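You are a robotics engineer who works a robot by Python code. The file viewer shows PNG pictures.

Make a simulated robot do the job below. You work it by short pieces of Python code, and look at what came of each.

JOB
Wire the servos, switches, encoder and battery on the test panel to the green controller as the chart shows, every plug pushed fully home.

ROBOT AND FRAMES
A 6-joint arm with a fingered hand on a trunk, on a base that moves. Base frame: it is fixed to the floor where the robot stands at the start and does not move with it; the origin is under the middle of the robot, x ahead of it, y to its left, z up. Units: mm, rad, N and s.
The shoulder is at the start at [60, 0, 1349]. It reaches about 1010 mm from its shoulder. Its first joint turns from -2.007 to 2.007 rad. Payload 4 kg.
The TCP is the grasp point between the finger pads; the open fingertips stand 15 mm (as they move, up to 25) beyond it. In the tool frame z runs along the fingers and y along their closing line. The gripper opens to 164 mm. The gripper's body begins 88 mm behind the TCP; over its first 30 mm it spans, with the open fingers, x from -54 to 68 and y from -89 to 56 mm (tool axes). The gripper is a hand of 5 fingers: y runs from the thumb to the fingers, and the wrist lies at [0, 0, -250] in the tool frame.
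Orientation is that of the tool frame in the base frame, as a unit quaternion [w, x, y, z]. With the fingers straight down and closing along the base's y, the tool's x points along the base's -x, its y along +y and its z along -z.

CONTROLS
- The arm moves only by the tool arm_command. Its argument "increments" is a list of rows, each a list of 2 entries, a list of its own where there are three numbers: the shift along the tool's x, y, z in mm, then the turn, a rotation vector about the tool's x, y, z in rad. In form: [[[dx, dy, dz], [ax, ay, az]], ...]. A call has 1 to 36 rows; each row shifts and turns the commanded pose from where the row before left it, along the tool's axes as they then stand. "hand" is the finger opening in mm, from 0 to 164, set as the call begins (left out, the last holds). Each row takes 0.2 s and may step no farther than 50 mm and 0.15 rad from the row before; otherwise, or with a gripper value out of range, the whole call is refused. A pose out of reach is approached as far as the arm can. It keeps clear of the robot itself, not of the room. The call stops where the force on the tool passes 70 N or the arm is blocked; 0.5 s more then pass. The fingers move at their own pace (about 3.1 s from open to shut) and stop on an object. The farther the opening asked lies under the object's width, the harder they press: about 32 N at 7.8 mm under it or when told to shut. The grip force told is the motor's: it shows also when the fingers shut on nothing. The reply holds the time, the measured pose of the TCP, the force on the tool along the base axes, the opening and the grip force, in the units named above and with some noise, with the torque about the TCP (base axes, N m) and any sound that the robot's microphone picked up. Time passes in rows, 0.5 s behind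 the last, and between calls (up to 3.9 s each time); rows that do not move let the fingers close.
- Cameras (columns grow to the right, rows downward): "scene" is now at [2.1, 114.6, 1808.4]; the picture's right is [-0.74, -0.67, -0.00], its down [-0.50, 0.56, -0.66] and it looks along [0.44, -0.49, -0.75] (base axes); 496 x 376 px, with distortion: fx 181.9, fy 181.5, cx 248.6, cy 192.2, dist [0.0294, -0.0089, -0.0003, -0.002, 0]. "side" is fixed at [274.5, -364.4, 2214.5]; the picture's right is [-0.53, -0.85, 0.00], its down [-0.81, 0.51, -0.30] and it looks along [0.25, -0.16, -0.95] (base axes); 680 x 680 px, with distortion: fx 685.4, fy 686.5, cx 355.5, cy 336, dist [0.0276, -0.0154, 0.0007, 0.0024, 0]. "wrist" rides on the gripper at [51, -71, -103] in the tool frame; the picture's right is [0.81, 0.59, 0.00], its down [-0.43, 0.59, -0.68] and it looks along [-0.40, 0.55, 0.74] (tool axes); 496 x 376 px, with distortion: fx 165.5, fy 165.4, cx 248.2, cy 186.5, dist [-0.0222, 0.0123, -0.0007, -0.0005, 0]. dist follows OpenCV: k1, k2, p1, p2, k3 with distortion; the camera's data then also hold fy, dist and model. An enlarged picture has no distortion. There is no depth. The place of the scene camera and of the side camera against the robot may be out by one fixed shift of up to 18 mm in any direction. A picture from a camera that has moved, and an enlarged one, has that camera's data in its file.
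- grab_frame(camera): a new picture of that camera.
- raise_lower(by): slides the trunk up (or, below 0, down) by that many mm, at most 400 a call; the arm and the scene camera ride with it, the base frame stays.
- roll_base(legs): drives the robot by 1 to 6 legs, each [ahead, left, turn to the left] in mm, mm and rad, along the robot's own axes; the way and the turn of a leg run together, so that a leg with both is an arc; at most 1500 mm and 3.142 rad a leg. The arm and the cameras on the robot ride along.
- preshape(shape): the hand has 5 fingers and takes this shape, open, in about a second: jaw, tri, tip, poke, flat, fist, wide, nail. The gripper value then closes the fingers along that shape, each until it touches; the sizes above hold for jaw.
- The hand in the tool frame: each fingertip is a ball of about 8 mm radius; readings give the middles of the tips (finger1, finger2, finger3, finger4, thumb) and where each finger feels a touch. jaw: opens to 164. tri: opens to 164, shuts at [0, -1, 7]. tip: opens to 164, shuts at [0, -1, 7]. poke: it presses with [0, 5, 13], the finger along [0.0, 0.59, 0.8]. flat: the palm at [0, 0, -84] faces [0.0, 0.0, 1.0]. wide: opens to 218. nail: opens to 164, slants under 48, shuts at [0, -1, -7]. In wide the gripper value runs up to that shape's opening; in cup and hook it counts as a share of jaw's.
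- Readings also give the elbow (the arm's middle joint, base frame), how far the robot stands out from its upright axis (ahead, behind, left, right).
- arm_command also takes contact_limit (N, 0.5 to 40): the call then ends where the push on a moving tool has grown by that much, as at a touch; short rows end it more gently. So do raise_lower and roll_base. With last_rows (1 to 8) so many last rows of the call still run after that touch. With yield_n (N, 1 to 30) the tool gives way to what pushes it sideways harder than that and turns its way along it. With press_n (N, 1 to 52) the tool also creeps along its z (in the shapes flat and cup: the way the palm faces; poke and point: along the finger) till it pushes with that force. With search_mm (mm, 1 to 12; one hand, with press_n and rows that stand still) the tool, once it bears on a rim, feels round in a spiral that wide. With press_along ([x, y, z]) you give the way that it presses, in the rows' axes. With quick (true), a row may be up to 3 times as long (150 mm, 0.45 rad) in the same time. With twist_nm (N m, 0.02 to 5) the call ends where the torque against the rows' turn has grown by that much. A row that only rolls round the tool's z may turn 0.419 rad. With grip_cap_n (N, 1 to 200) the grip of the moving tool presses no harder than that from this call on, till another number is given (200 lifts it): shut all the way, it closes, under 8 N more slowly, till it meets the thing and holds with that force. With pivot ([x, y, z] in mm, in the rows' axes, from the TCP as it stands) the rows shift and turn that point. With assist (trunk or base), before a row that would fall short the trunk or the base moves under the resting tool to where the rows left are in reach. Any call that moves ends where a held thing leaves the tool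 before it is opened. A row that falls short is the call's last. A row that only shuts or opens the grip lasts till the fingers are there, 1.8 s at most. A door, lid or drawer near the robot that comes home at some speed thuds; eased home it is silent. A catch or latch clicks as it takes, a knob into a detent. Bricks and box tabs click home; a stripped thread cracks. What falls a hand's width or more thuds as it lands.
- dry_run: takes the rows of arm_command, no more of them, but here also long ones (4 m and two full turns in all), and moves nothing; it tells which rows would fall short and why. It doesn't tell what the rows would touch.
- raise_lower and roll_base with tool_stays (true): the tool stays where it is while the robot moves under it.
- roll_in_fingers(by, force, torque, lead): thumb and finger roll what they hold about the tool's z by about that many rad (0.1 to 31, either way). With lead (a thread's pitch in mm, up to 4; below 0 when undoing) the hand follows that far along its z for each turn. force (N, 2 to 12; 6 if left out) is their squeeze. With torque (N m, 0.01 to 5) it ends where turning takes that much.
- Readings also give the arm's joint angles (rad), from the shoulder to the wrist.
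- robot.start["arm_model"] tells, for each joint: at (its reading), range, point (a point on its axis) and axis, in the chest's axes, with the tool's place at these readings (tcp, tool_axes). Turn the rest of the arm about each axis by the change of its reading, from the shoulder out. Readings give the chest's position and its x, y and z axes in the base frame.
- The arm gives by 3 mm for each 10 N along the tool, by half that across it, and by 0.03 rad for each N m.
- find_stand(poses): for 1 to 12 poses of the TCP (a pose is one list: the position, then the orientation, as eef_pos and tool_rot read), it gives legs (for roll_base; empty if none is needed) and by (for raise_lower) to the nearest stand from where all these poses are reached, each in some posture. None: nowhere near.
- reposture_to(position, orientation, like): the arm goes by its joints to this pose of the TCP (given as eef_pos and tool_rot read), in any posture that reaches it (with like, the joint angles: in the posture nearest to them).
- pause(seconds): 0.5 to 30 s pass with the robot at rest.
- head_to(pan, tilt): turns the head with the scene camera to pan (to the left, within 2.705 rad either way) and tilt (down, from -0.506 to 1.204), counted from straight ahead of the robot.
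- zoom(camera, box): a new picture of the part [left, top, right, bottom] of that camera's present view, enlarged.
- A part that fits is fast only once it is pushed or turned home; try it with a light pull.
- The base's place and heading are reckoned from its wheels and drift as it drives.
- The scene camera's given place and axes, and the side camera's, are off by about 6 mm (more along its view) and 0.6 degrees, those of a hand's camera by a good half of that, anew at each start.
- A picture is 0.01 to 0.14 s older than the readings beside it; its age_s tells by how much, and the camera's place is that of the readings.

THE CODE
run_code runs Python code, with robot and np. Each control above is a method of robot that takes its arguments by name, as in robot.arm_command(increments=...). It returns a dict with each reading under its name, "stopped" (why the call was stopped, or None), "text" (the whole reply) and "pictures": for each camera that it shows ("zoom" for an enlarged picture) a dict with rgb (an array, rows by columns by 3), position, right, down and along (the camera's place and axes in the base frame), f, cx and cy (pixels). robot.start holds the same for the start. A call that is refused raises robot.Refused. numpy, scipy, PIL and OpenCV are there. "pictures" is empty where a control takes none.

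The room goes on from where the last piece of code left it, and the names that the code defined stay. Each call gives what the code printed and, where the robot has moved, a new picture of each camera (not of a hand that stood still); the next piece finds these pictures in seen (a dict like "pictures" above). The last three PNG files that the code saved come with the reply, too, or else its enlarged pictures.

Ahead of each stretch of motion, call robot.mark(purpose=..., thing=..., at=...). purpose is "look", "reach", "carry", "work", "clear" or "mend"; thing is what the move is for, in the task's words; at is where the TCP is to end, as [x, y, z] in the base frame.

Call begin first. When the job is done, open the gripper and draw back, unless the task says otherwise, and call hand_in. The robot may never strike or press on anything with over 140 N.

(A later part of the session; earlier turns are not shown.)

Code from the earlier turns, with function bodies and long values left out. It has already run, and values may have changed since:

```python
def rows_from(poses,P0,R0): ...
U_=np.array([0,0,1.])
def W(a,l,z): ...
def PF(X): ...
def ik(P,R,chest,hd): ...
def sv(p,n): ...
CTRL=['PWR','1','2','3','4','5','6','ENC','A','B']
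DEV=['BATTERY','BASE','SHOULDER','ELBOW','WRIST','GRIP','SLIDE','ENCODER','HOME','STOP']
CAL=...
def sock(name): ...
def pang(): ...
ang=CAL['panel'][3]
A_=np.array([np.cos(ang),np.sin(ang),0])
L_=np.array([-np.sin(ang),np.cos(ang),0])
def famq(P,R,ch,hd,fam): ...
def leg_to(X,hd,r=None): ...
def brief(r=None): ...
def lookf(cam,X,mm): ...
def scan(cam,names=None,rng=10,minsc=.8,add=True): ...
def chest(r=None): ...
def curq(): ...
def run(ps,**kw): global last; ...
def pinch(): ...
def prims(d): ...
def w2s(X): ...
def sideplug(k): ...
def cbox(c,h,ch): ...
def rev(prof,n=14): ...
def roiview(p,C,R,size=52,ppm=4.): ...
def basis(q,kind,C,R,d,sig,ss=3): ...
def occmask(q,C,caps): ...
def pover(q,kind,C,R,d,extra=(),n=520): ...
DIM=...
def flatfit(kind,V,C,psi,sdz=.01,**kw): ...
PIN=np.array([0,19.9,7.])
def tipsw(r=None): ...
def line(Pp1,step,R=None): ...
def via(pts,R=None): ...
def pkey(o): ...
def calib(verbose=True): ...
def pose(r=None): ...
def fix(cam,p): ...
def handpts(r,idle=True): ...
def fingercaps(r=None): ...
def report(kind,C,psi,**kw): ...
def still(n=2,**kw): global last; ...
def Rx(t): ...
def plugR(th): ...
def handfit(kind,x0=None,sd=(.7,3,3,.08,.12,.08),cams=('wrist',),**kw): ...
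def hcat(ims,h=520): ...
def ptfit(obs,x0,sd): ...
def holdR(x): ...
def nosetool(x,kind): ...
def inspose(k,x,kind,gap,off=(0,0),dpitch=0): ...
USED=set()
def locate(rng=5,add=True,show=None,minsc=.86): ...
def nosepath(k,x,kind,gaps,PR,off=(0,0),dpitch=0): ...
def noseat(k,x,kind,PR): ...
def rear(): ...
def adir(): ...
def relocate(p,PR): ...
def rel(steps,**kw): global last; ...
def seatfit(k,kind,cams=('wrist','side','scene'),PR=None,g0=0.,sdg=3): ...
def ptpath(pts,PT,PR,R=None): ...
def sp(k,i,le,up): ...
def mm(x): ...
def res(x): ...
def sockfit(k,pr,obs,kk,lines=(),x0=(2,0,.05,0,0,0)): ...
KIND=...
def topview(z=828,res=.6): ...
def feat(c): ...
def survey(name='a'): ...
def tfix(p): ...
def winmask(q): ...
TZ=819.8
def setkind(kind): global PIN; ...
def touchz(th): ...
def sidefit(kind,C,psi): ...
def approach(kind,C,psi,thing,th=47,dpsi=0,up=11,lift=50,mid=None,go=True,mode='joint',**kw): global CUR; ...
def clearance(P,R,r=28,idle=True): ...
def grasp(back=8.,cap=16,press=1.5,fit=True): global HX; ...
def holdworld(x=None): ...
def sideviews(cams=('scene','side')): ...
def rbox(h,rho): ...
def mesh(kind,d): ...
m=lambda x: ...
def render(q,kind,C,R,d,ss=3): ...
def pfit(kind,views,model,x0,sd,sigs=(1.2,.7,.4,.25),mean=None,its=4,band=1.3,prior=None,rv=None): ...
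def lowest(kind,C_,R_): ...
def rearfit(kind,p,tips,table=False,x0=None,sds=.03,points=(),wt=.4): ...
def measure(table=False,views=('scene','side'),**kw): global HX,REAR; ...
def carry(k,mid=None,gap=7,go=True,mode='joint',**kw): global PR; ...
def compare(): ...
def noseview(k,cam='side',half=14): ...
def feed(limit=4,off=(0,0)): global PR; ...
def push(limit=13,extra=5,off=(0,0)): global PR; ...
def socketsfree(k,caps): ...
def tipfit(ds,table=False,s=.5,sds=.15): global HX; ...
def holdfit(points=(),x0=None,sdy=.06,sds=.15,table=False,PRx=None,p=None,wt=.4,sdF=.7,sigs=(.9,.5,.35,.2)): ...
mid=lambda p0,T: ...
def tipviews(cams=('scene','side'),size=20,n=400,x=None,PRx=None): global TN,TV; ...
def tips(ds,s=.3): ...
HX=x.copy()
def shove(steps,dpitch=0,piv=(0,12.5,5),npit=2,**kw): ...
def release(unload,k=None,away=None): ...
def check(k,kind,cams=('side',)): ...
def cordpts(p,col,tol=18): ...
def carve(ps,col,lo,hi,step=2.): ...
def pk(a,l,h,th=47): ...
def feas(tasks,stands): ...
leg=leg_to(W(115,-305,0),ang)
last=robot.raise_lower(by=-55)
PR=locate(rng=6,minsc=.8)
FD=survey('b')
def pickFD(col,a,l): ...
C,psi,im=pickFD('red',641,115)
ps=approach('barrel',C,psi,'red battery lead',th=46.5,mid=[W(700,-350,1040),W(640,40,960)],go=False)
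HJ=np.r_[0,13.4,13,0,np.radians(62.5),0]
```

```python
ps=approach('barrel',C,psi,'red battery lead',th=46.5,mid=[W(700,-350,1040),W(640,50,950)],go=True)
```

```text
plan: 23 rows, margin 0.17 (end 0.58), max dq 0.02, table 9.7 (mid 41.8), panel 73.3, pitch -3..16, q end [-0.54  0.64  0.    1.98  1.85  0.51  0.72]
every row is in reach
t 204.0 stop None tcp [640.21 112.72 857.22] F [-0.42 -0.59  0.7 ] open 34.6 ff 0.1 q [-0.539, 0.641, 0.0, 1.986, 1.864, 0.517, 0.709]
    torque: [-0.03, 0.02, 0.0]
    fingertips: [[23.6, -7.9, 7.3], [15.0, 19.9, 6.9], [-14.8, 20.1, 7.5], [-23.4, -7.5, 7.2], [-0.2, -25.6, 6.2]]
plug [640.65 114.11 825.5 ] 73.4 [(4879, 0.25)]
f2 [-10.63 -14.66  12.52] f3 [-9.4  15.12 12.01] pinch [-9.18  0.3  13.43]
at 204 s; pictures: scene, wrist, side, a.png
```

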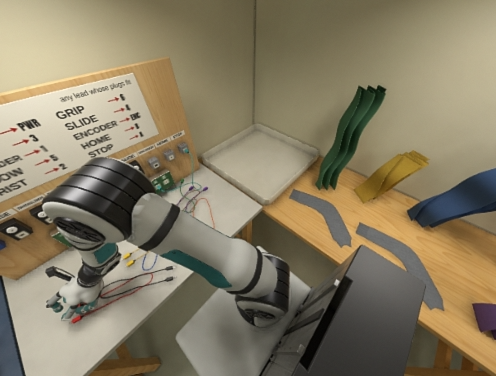

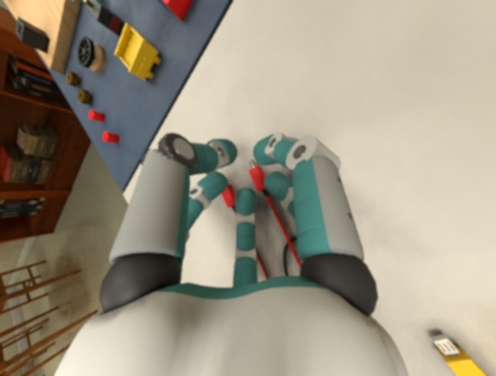

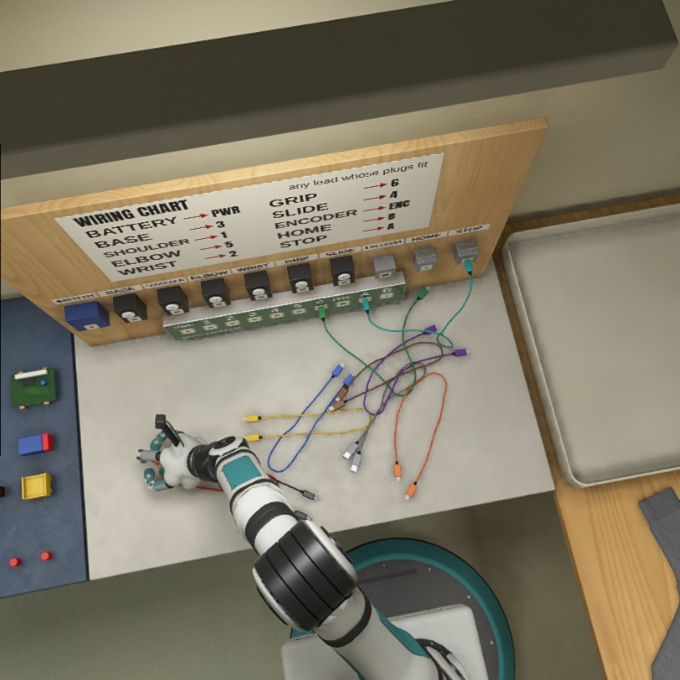

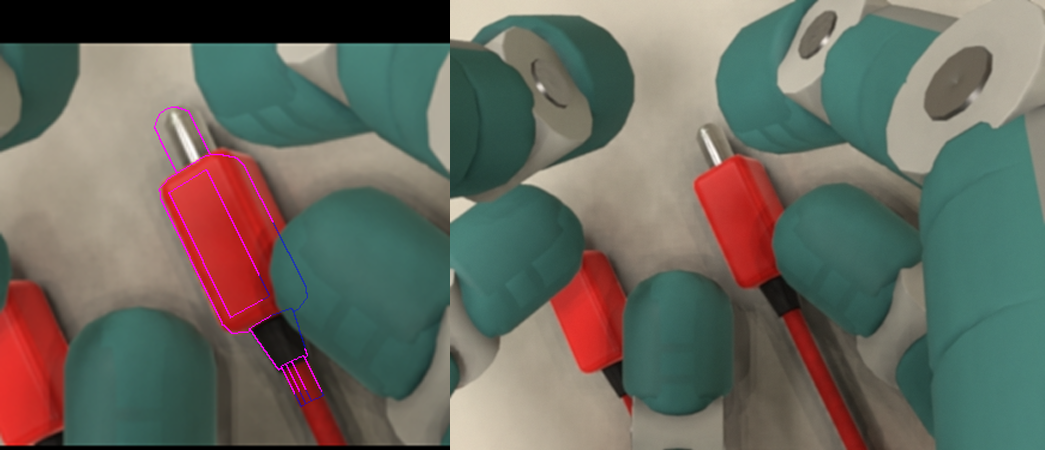

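```python
CUR['psi']=(CUR['psi']+psi)/2
grasp(back=8,cap=18,press=1.5,fit=False);print(pinch()[2]-TZ)
measure(True,views=None)
x,im=holdfit((),HX,sds=.15,sdF=2)
sv(hcat([im]+tipviews(),380),'a')
```

```text
t 205.1 stop None tcp [639.98 114.24 847.94] F [-0.32 -0.55  1.9 ] open 34.5 ff 0.0 q [-0.543, 0.665, 0.0, 1.977, 1.895, 0.52, 0.674]
    torque: [-0.04, 0.02, 0.01]
    fingertips: [[23.6, -7.9, 7.3], [14.5, 19.0, 6.1], [-14.7, 18.4, 5.9], [-23.4, -7.5, 7.2], [-0.2, -25.6, 6.2]]
    touch: [-, [15.0, 27.0, 10.7], [-14.1, 27.6, 10.4], -, -]
t 207.2 stop None tcp [640.14 114.91 847.78] F [-0.32 -0.01  0.5 ] open 4.8 ff 18.4 q [-0.543, 0.667, 0.0, 1.977, 1.899, 0.522, 0.67]
    mean force: [-0.06, 0.06, 0.46]
    torque: [0.06, -0.01, 0.0]
    fingertips: [[5.2, 2.9, 6.9], [10.7, 12.9, 4.5], [-11.5, 12.0, 3.8], [-6.9, 2.3, 5.5], [0.2, -5.5, 5.5]]
    touch: [-, [6.1, 9.6, 4.7], [-7.7, 10.1, 5.5], -, -]
9.666540451285755
hold [ 0.16 14.07 12.62] roll,slant,yaw [-0.33 66.5  -0.47] nose [ 0.34  5.5  32.34] priors [-0.61  0.36 -0.4 ] [(2069, 0.377)]
hold [ 0.31 14.55 12.75] roll,slant,yaw [-0.77 68.22 -0.86] nose [ 0.63  6.58 32.72] priors [0.02 0.44] [(2024, 0.385)] low -1.14
scene model tip at [189.13 206.62] per mm up [-8.65 -2.11] left [-0.69 12.37] ahead [-10.37   7.12]
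side model tip at [189.4  198.35] per mm up [-3.56 -1.57] left [-2.82 12.32] ahead [-10.1   -1.15]
at 207 s; pictures: scene, wrist, side, a.png
```

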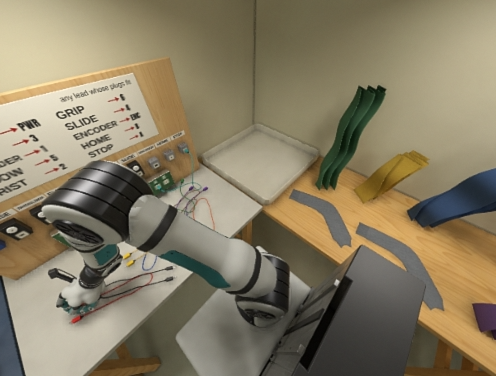

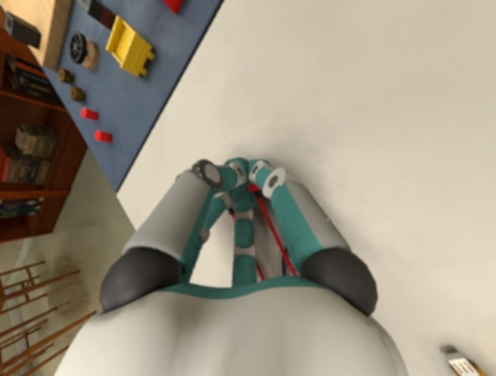

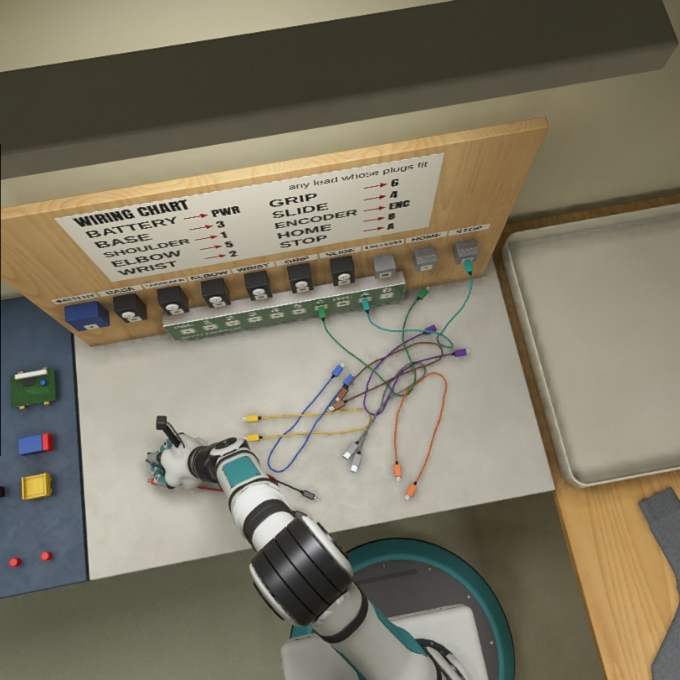

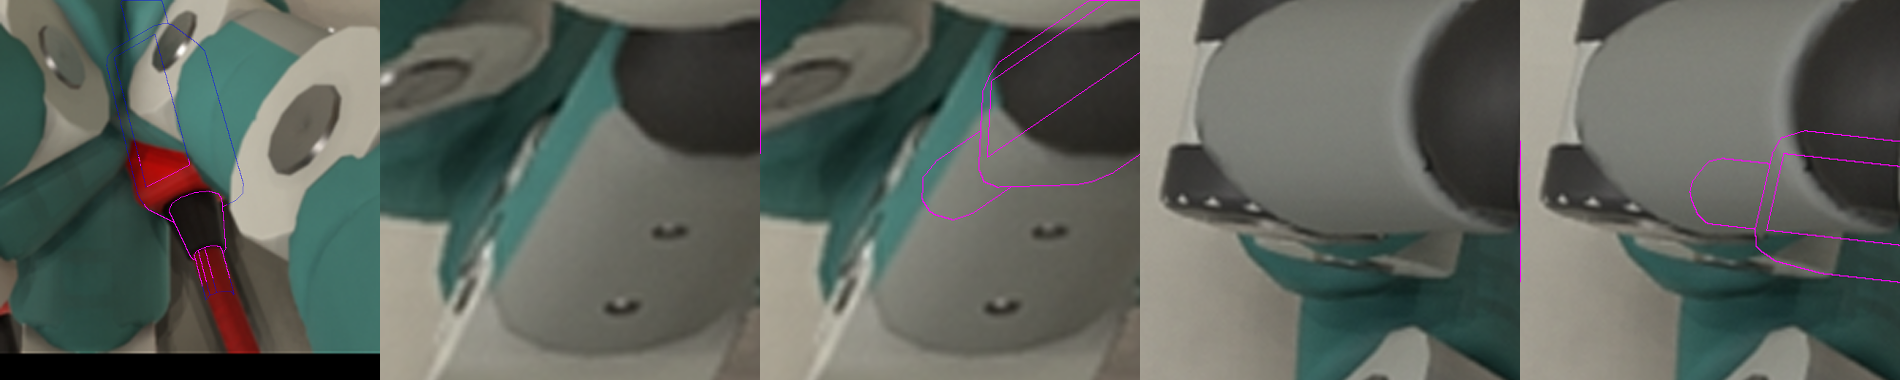

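```python
mid=lambda p0,T:[p0+110*U_,T-120*A_+45*U_+20*L_]
ps=carry('PWR',mid=mid,gap=8,go=False,s0=.12,s1=.9)
def show(ps,r=12,step=1):
    q=curq()
    for P,R in ps[::step]:
        q=min(ik(P,R,*chest()),key=lambda x:np.abs(x-q).sum());d=R@holdR(HX)[:,0]
        print(PF(P+R@PIN).round(),np.round(clearance(P,R,r,False)),'head',round(np.degrees(np.arctan2(d@L_,d@A_))),'pitch',round(np.degrees(np.arcsin(d[2]))),'roll',round(np.degrees(np.arcsin((R@holdR(HX))[2,1]))),q.round(2))
show(ps)
print(robot.dry_run(increments=rows_from(ps,*pose()))['text'])
```

```text
plan: 17 rows, margin 0.38 (end 0.38), max dq 0.04, table 3.0 (mid 32.7), panel 15.5, pitch -10..16, q end [-0.63  0.79  0.    1.74  0.94 -0.72  2.62]
every row is in reach
[638. 108. 836.] [ 10. 178.] head 71 pitch -20 roll 0 [-0.54  0.65  0.    1.99  1.89  0.52  0.69]
[639. 106. 854.] [ 28. 176.] head 71 pitch -20 roll 0 [-0.54  0.61  0.    1.99  1.82  0.51  0.76]
[646. 101. 879.] [ 54. 171.] head 68 pitch -21 roll -1 [-0.55  0.54  0.    2.    1.73  0.44  0.9 ]
[655.  95. 895.] [ 70. 165.] head 61 pitch -24 roll -2 [-0.57  0.49  0.    2.    1.66  0.32  1.07]
[665.  88. 905.] [ 80. 160.] head 54 pitch -26 roll -3 [-0.6   0.46  0.    2.    1.59  0.21  1.24]
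[675.  82. 912.] [ 87. 156.] head 47 pitch -26 roll -5 [-0.62  0.45  0.    1.99  1.52  0.1   1.39]
[686.  75. 917.] [ 91. 152.] head 40 pitch -26 roll -6 [-0.65  0.44  0.    1.99  1.43 -0.01  1.57]
[698.  69. 920.] [ 93. 148.] head 33 pitch -24 roll -7 [-0.67  0.45  0.    1.98  1.38 -0.12  1.71]
[711.  62. 922.] [ 94. 138.] head 26 pitch -22 roll -8 [-0.68  0.47  0.    1.97  1.32 -0.22  1.86]
[724.  55. 922.] [ 93. 129.] head 20 pitch -19 roll -9 [-0.7   0.49  0.    1.96  1.25 -0.32  2.  ]
[739.  49. 921.] [ 92. 116.] head 15 pitch -15 roll -8 [-0.7   0.52  0.    1.95  1.19 -0.42  2.15]
[756.  42. 919.] [ 89. 101.] head 10 pitch -11 roll -7 [-0.71  0.57  0.    1.93  1.13 -0.52  2.29]
[775.  35. 916.] [85. 84.] head 6 pitch -7 roll -5 [-0.7   0.62  0.    1.9   1.06 -0.62  2.43]
[797.  28. 910.] [77. 63.] head 2 pitch -2 roll -2 [-0.69  0.69  0.    1.86  1.01 -0.71  2.56]
[822.  21. 902.] [68. 39.] head 0 pitch 0 roll 0 [-0.66  0.75  0.    1.8   0.97 -0.74  2.62]
[839.  18. 896.] [62. 23.] head 0 pitch 0 roll 0 [-0.63  0.78  0.    1.76  0.95 -0.72  2.62]
[845.  17. 894.] [59. 16.] head 0 pitch 0 roll 0 [-0.63  0.79  0.    1.74  0.94 -0.72  2.62]
every row is in reach
fingertips at the last pose, as now bent (base frame): [[799.0, -294.0, 908.0], [792.0, -298.0, 899.0], [799.0, -276.0, 901.0], [803.0, -283.0, 909.0], [803.0, -290.0, 916.0]]
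at 207 s; pictures: scene, wrist, side
```

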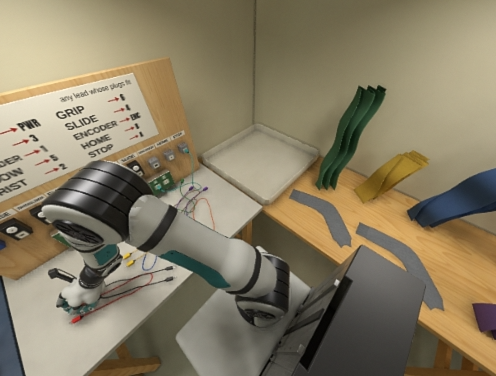

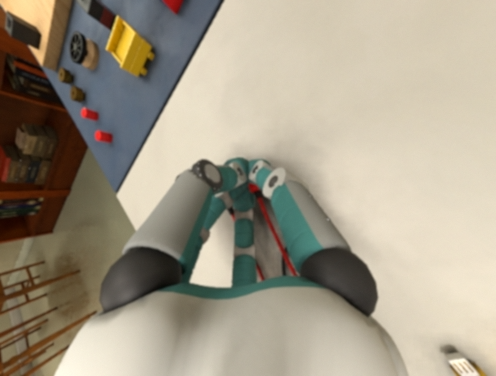

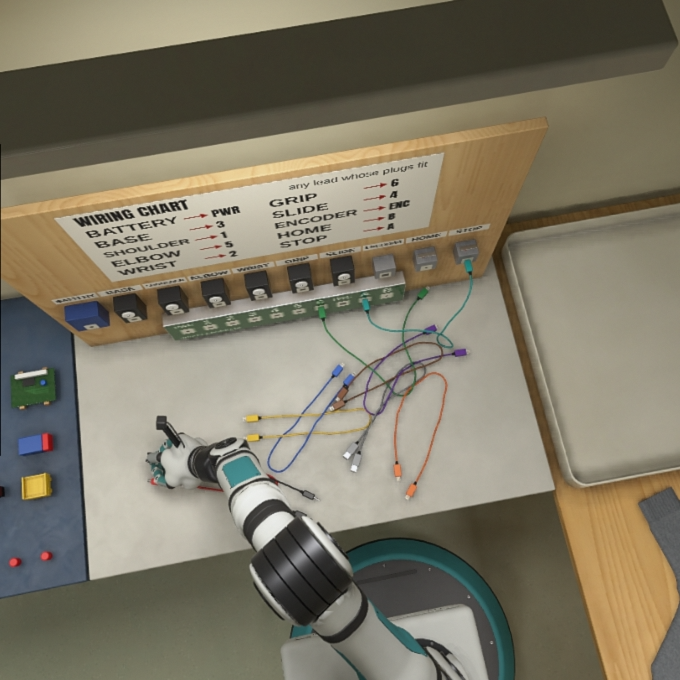

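```python
ps=carry('PWR',mid=mid,gap=8,go=True,s0=.12,s1=.9)
x,im=holdfit((),HX,PRx=PR,sds=.15,sdF=2)
sv(hcat([im]+tipviews(PRx=PR),380),'b')
```

```text
plan: 17 rows, margin 0.38 (end 0.38), max dq 0.04, table 3.0 (mid 32.7), panel 15.5, pitch -10..16, q end [-0.63  0.79  0.    1.74  0.94 -0.72  2.62]
every row is in reach
t 211.1 stop None tcp [845.9  16.1 912.8] F [ 0.55  0.53 -0.3 ] open 4.6 ff 17.4 q [-0.623, 0.798, 0.0, 1.733, 0.932, -0.717, 2.618]
    torque: [0.03, 0.03, 0.01]
    fingertips: [[5.2, 2.9, 6.9], [10.7, 12.9, 4.5], [-11.5, 12.0, 3.8], [-6.9, 2.3, 5.5], [0.2, -5.5, 5.5]]
    touch: [-, [6.6, 9.6, 4.0], [-7.6, 10.2, 5.0], -, -]
located by ['1', '2', '3', 'BATTERY', 'BASE', 'SHOULDER'] shift [0.45 0.16 0.07] turn mrad [ 0.56  0.41 -0.86] sd [0.11 0.08 0.1 ] chi 0.15
nose in, left, up [-7.34 -0.35 -0.54] yaw, pitch [0.27 0.37]
hold [-0.15 13.47 11.97] roll,slant,yaw [ 1.45 67.17 -0.29] nose [-0.04  5.13 31.79] priors [-0.63 -0.33] [(2089, 0.449)] low 70.34
scene model tip at [194.78 190.84] per mm up [-10.03  -6.68] left [-15.84   9.63] ahead [-4.72 -8.65]
side model tip at [198.14 188.72] per mm up [-2.74 -3.48] left [-11.41   2.11] ahead [ -1.36 -10.77]
at 211 s; pictures: scene, wrist, side, a.png, b.png
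```

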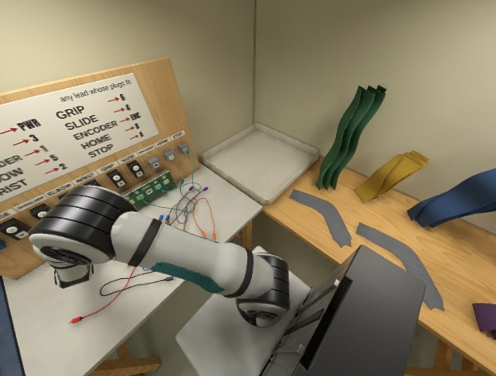

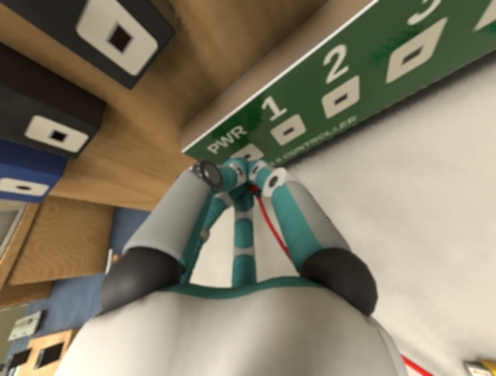

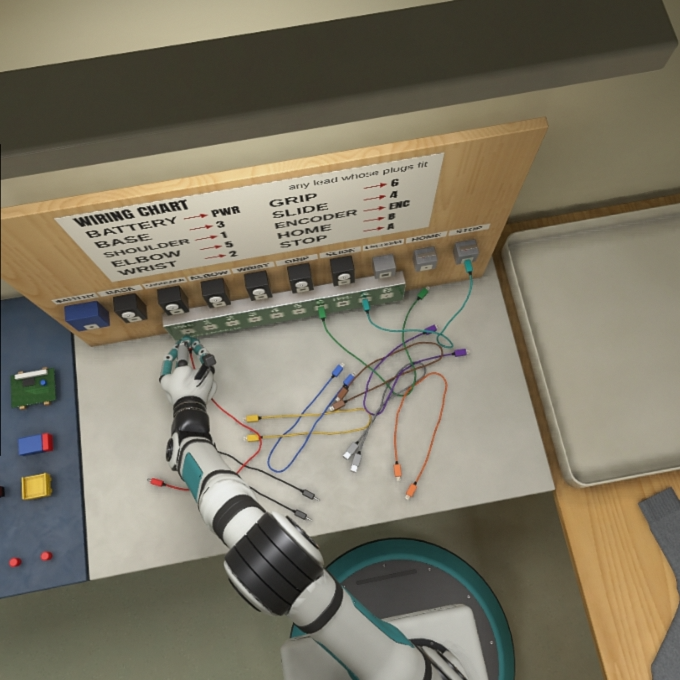

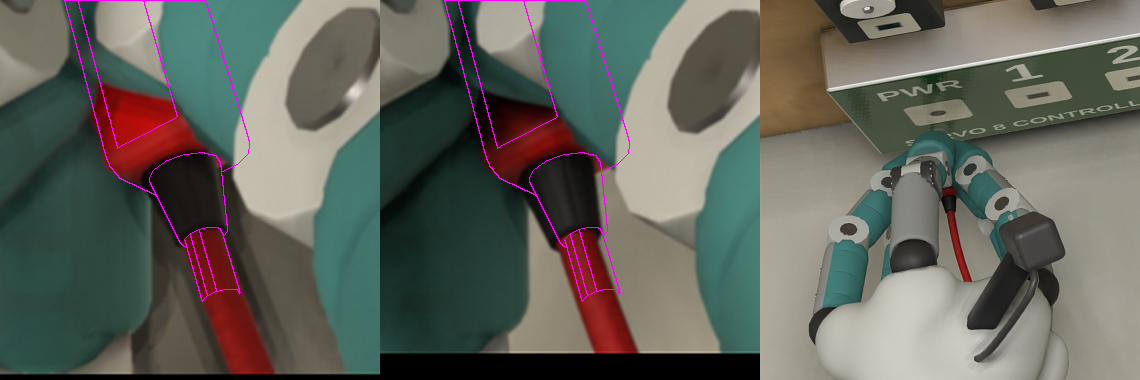

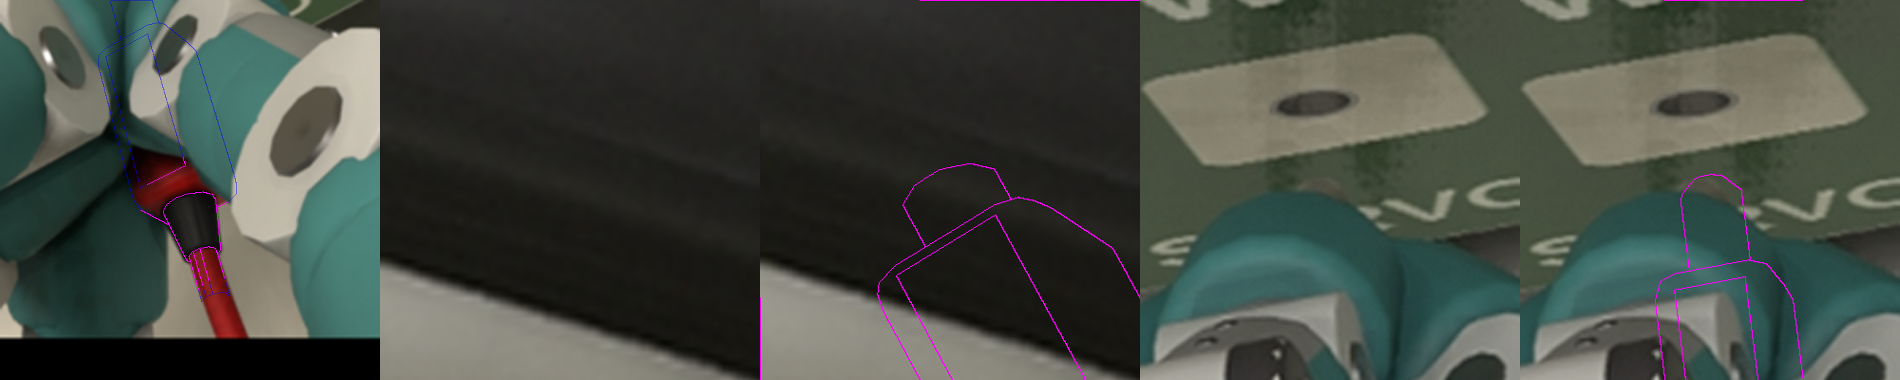

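```python
ims=tipviews(('side',),size=8,n=600,PRx=PR)
a=ims[0].astype(float);a=np.clip((a-20)*2.2,0,255).astype(np.uint8)
b=ims[1].astype(float);b=np.clip((b-20)*2.2,0,255).astype(np.uint8)
sv(hcat([a,b,rear()],600),'a')
```

```text
side model tip at [296.48 275.57] per mm up [-6.09 -7.72] left [-25.34   4.69] ahead [ -3.02 -23.92]
at 211 s; pictures: a.png
```

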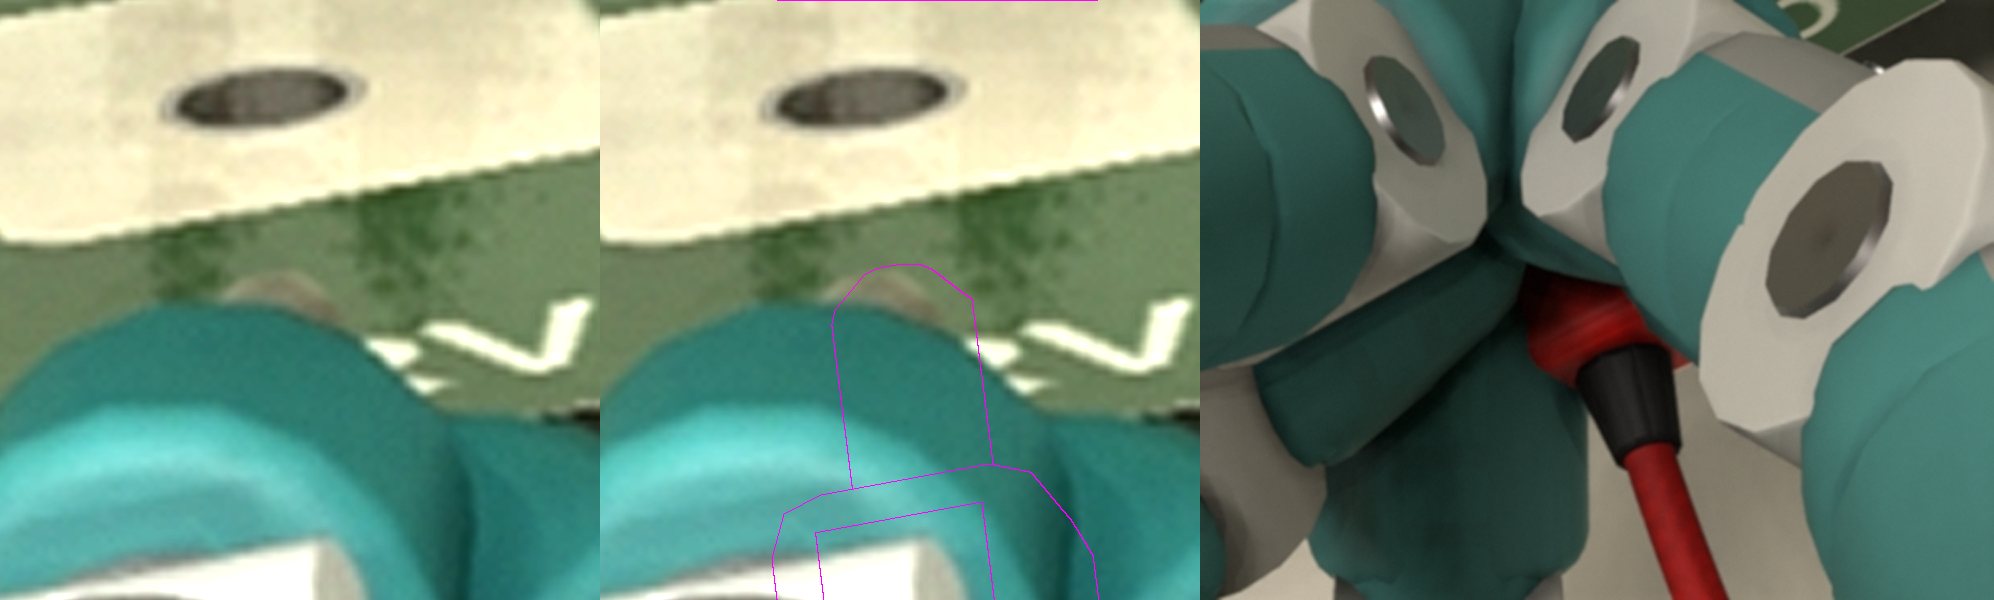

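```python
x,im=holdfit(tips({'side':(-22,7)},.2),x,PRx=PR,sds=.05,sdF=2,sigs=(.5,.35,.2))
HX=x.copy();HX[3]=0;REAR=rear()
def push2(limit=20,extra=7,F=11,off=(0,0)):
    global PR,COMP
    k,kind=CUR['k'],CUR['kind'];nl=DIM[kind][4];d0=noseat(k,HX,kind,PR)[0];q1=curq()[0]
    ds=np.arange(d0+1.3,nl+extra+.1,1.3);ps=[];COMP=np.array([.125*np.sin(2*q1),-.08])*F
    for d in ds:
        u=min(1,(d-d0)/6.);ps+=nosepath(k,HX,kind,[-d],PR,off=np.array(off)+COMP*u)
    run(ps,contact_limit=limit)
    PR=locate();return noseat(k,HX,kind,PR)
feed(limit=4);compare()
```

```text
hold [-0.27 13.33 11.84] roll,slant,yaw [-0.67 66.87  0.24] nose [-0.36  4.89 31.61] priors [-0.71 -0.45  0.1  -0.  ] [(2110, 0.451)] low 70.61
nose in, left, up [-7.78  0.34  0.32] yaw, pitch [0.98 0.  ]
t 213.6 stop stopped in row 10: the force on the tool changed by as much as was asked; the commanded pose now lies on the row's line, as far along as the tool got tcp [857.53  16.25 912.3 ] F [-1.26 -0.91  1.5 ] open 4.6 ff 18.4 q [-0.616, 0.82, 0.0, 1.688, 0.967, -0.709, 2.581]
    torque: [-0.01, 0.03, -0.01]
    fingertips: [[5.2, 2.9, 6.9], [10.7, 12.9, 4.5], [-11.5, 12.0, 3.8], [-6.9, 2.3, 5.5], [0.2, -5.5, 5.5]]
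    touch: [-, [7.7, 10.0, 3.8], [-7.7, 9.8, 5.3], -, -]
    stopped in row 10: the force on the tool changed by as much as was asked; the commanded pose now lies on the row's line, as far along as the tool got
located by ['2', '3', 'BASE', 'SHOULDER'] shift [ 0.23  0.18 -0.05] turn mrad [ 1.2   0.06 -0.22] sd [0.14 0.09 0.09] chi 0.17
nose in, left, up [ 3.62  0.05 -0.31] yaw, pitch [ 0.08 -0.03]
at 214 s; pictures: scene, wrist, side, a.png
```

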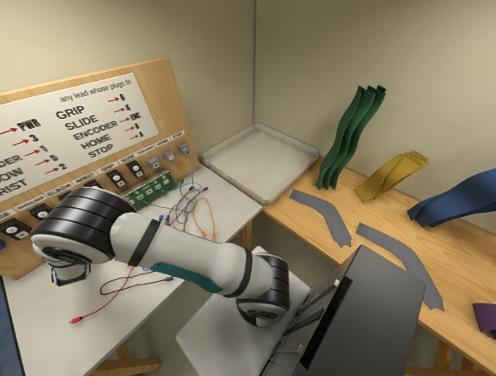

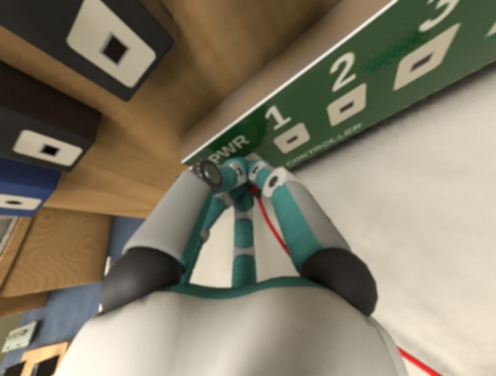

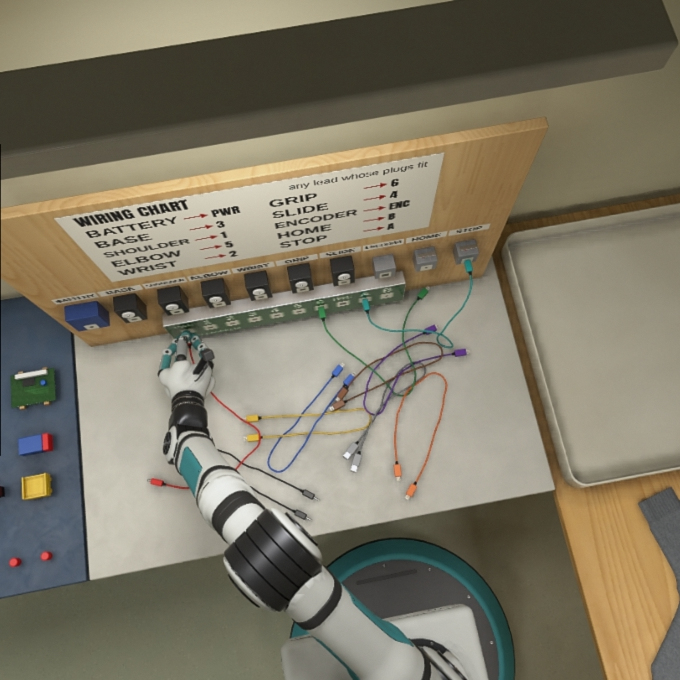

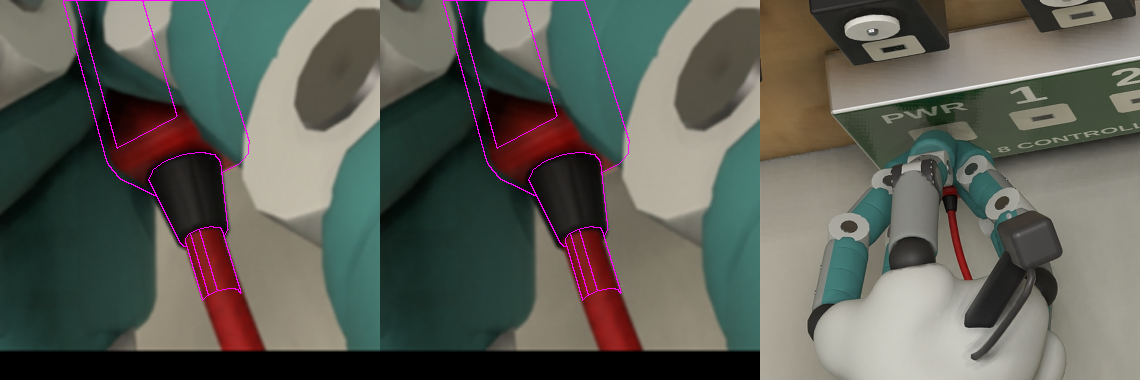

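```python
push2(extra=7);compare()
```

```text
nose in, left, up [ 3.62  0.05 -0.31] yaw, pitch [ 0.08 -0.03]
t 215.9 stop None tcp [866.3   16.18 913.38] F [-7.69 -0.06  1.5 ] open 4.6 ff 18.1 q [-0.606, 0.834, 0.0, 1.658, 0.969, -0.689, 2.566]
    torque: [0.01, 0.06, -0.05]
    fingertips: [[5.1, 3.8, 7.2], [10.7, 12.9, 4.5], [-11.5, 12.0, 3.8], [-6.9, 2.3, 5.5], [0.2, -5.5, 5.5]]
    touch: [-, -, [-7.8, 9.9, 5.6], -, -]
    heard: snap
located by ['2', '3', 'BASE', 'SHOULDER'] shift [ 0.09 -0.14 -0.53] turn mrad [ 0.19 -0.1   0.82] sd [0.13 0.09 0.08] chi 0.17
nose in, left, up [12.18 -0.28  0.15] yaw, pitch [ 0.25 -0.31]
at 216 s; pictures: scene, wrist, side, a.png
```

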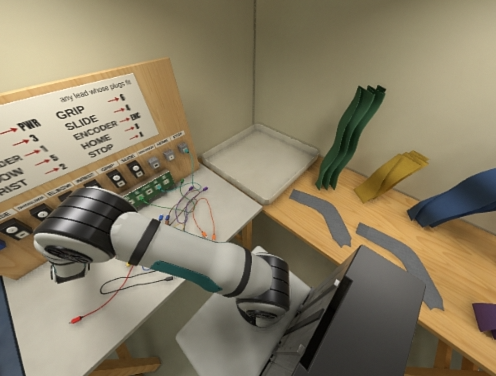

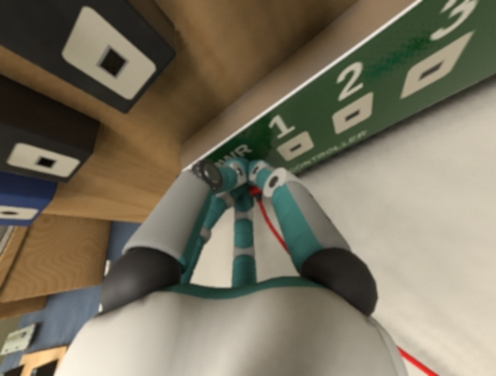

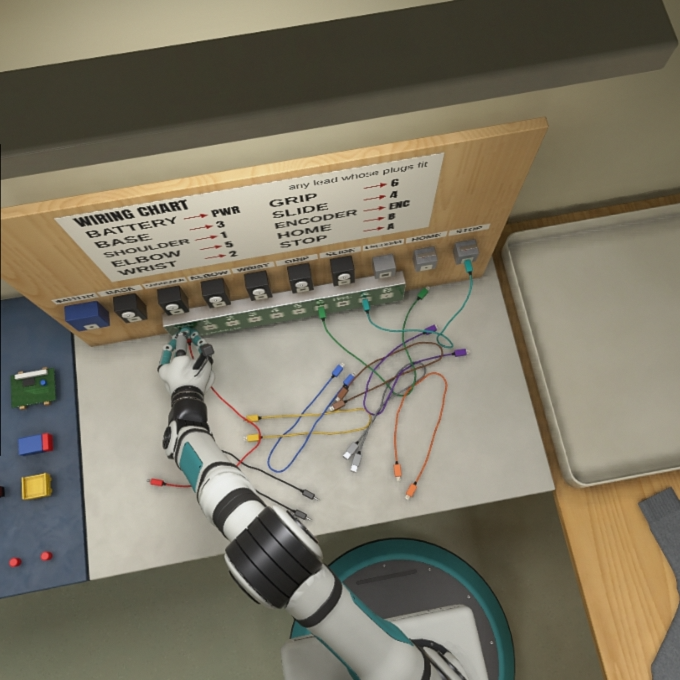

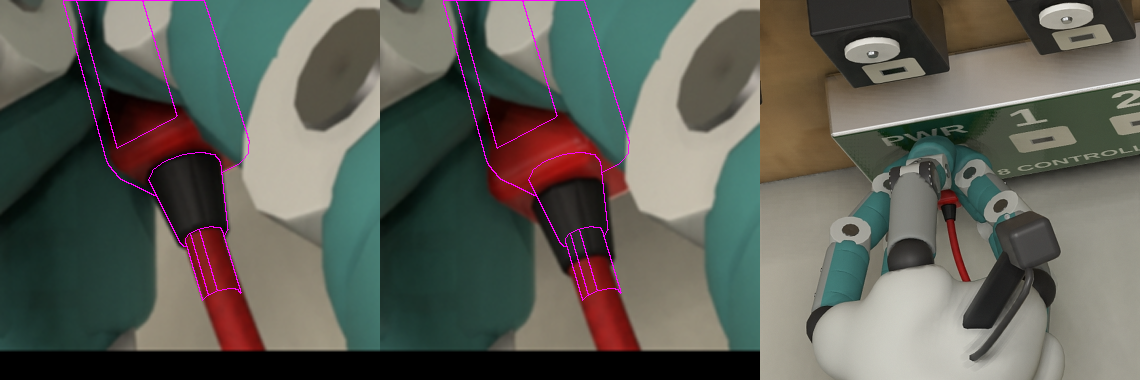

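```python
def letgo(away=None,pull=3.):
    Fa=abs(PF(np.array(last['ft_force']))[0]);d=.55*Fa+pull;c=-COMP
    release([(-d*w,c[0]*w,c[1]*w) for w in (.33,.3,.22,.15)],away=away)
letgo()
ims=check('PWR','barrel');FD=survey('b');sv(hcat(ims+[lookf('wrist',sock('PWR')-15*A_,35)],400),'a')
```

```text
t 217.2 stop None tcp [864.57  16.11 912.79] F [ 5.91 -1.16 -1.4 ] open 4.5 ff 18.1 q [-0.609, 0.826, 0.0, 1.67, 0.969, -0.698, 2.58]
    torque: [-0.03, -0.08, -0.05]
    fingertips: [[5.3, 3.0, 6.7], [10.7, 12.9, 4.5], [-11.5, 12.0, 3.8], [-6.9, 2.3, 5.5], [-0.3, -5.5, 6.2]]
t 218.3 stop None tcp [862.67  16.82 912.99] F [0.6  0.66 1.  ] open 4.5 ff 1.9 q [-0.609, 0.826, 0.0, 1.674, 0.967, -0.696, 2.581]
    mean force: [3.01, -1.39, -0.04]
    torque: [0.01, -0.01, -0.02]
    fingertips: [[5.9, 2.2, 7.9], [12.7, 15.0, 6.2], [-12.8, 14.1, 5.7], [-9.3, 0.9, 6.9], [-0.1, -8.4, 7.2]]
    touch: [-, [8.1, 12.9, 5.6], [-7.7, 11.8, 6.6], -, -]
t 219.5 stop None tcp [855.11  16.62 912.8 ] F [0.36 0.46 0.2 ] open 4.3 ff 0.5 q [-0.618, 0.813, 0.0, 1.698, 0.965, -0.707, 2.592]
    torque: [0.02, -0.02, -0.01]
    fingertips: [[5.9, 2.2, 7.9], [12.3, 15.3, 6.2], [-12.0, 14.9, 5.6], [-8.8, 0.0, 7.1], [-0.2, -9.7, 8.8]]
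    touch: [-, [7.2, 12.0, 8.9], [-7.6, 12.0, 9.2], -, -]
t 221.5 stop None tcp [773.88  17.54 993.01] F [ 0.15  0.17 -0.1 ] open 37.7 ff 0.1 q [-0.714, 0.527, 0.0, 1.953, 1.105, -0.738, 2.508]
    torque: [0.0, 0.0, 0.02]
    fingertips: [[26.0, -8.2, 7.2], [16.5, 21.5, 6.5], [-15.1, 22.1, 6.5], [-26.1, -8.0, 7.8], [0.4, -27.4, 6.9]]
PWR gap to plate -0.08 yaw, pitch [1.04 4.6 ] [0.4 0. ] [(4862, 0.274)]
0 red [894.  31.] 6
1 blk [691.  27.] -30
2 blk [ 692. -394.] -82
3 blk [ 523. -169.] -126
4 blk [ 488. -147.] -124
5 yel [694. -80.] 75
6 teal [ 895. -357.] 1
7 blue [ 761. -270.] -50
8 blue [ 737. -289.] -51
9 brown [ 711. -271.] 127
10 brown [ 689. -259.] 106
11 grey [ 771. -334.] 54
12 grey [706. 103.] 53
13 grey [ 570. -275.] 150
14 green [ 895. -259.] 0
15 green [ 897. -484.] -53
16 purp [ 752. -533.] -92
17 org [ 535. -352.] 175
18 org [ 492. -371.] 137
at 221 s; pictures: scene, wrist, side, b.png, a.png
```

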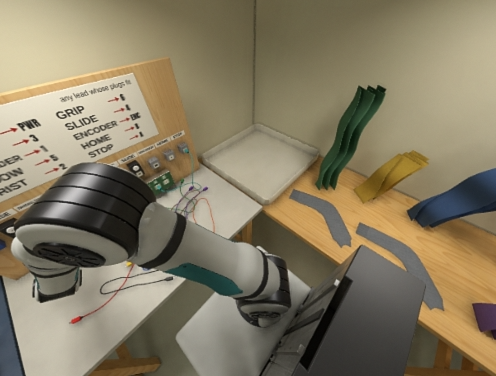

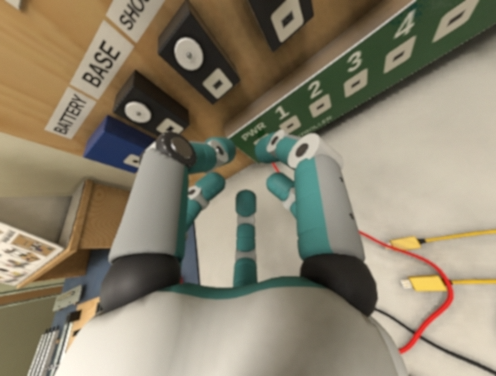

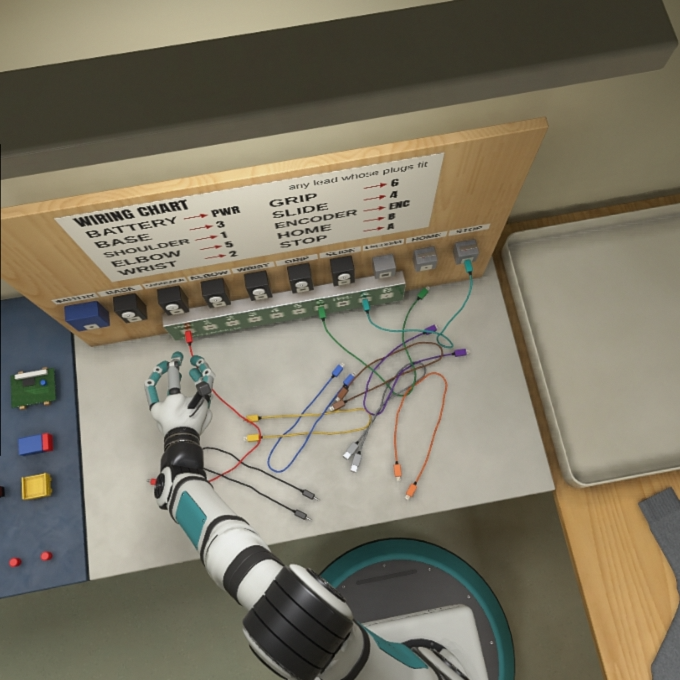

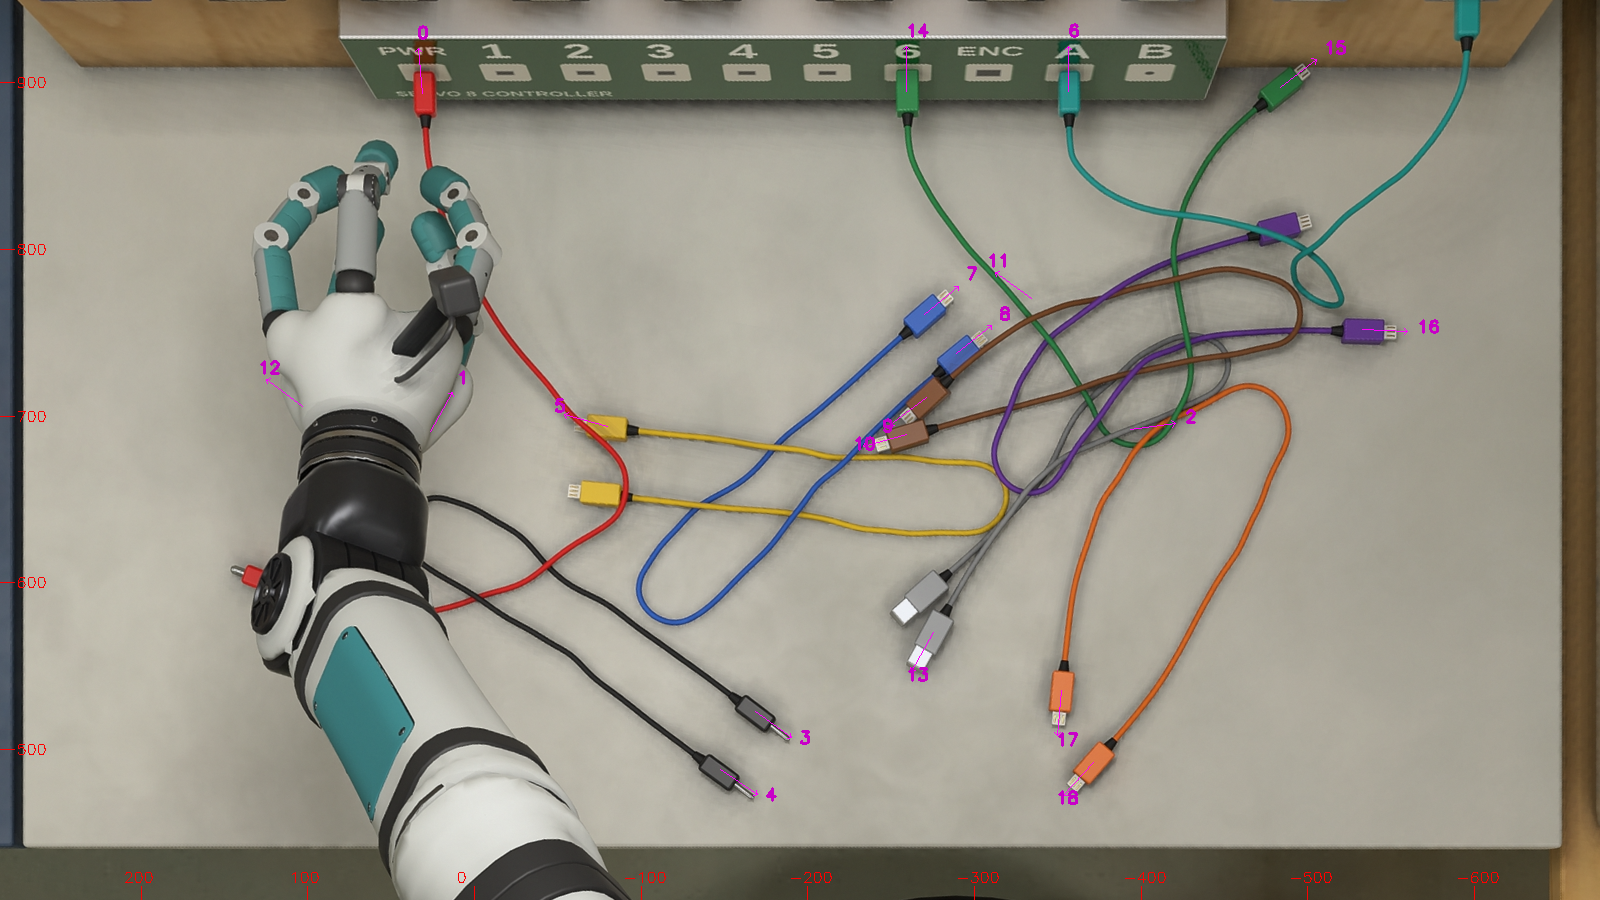

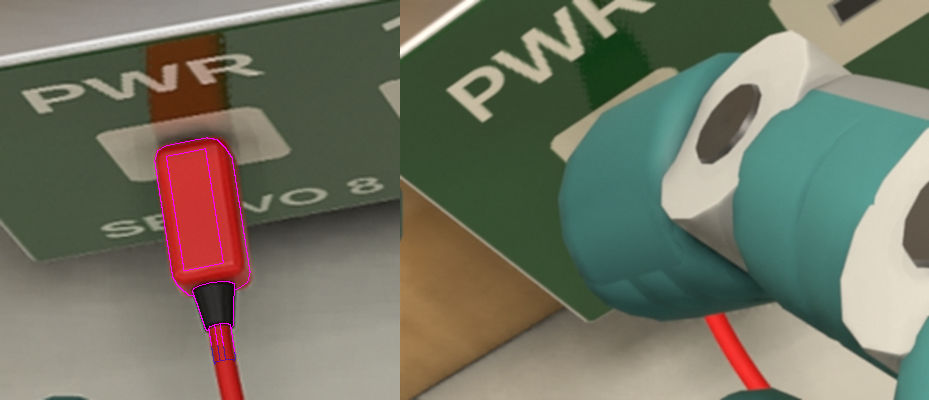

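```python
C0=W(603,127,825.5)
C,psi,im,e=flatfit('barrel',[(lookf('scene',C0,26),(),1.)],C0,ang+np.radians(76),sigs=(1.5,.8,.4));print(PF(C),np.degrees(psi-ang),e)
ps=approach('barrel',C,psi,'red battery lead, second plug',th=46.5,mid=[W(700,40,990),W(600,95,930)],go=False)
show(ps,27,2)
sv(hcat([im[0],lookf('scene',W(620,30,825),110)],500),'a')
```

```text
[601.96 127.1  825.5 ] 68.33622568920859 [(5769, 0.298)]
plan: 15 rows, margin 0.45 (end 0.47), max dq 0.03, table 9.7 (mid 35.6), panel 81.9, pitch -9..17, q end [-0.63  0.59  0.    2.09  2.13  0.47  0.55]
every row is in reach
[768.  19. 974.] [136.  86.] head 1 pitch -1 roll 0 [-0.72  0.51  0.    1.97  1.12 -0.73  2.48]
[740.  29. 976.] [139. 110.] head 7 pitch -8 roll -4 [-0.73  0.43  0.    2.01  1.21 -0.59  2.28]
[708.  43. 970.] [135. 140.] head 17 pitch -16 roll -7 [-0.72  0.36  0.    2.04  1.36 -0.39  1.97]
[679.  57. 959.] [126. 156.] head 29 pitch -23 roll -6 [-0.69  0.33  0.    2.06  1.51 -0.18  1.66]
[651.  72. 941.] [110. 171.] head 44 pitch -25 roll -4 [-0.65  0.33  0.    2.09  1.66  0.04  1.33]
[625.  90. 914.] [ 83. 188.] head 59 pitch -24 roll -1 [-0.61  0.39  0.    2.11  1.83  0.28  0.98]
[602. 112. 865.] [ 34. 200.] head 69 pitch -20 roll 0 [-0.61  0.52  0.    2.11  2.03  0.46  0.65]
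[599. 120. 841.] [ 10. 203.] head 69 pitch -20 roll 0 [-0.63  0.59  0.    2.09  2.13  0.47  0.55]
at 221 s; pictures: scene, wrist, side, a.png
```

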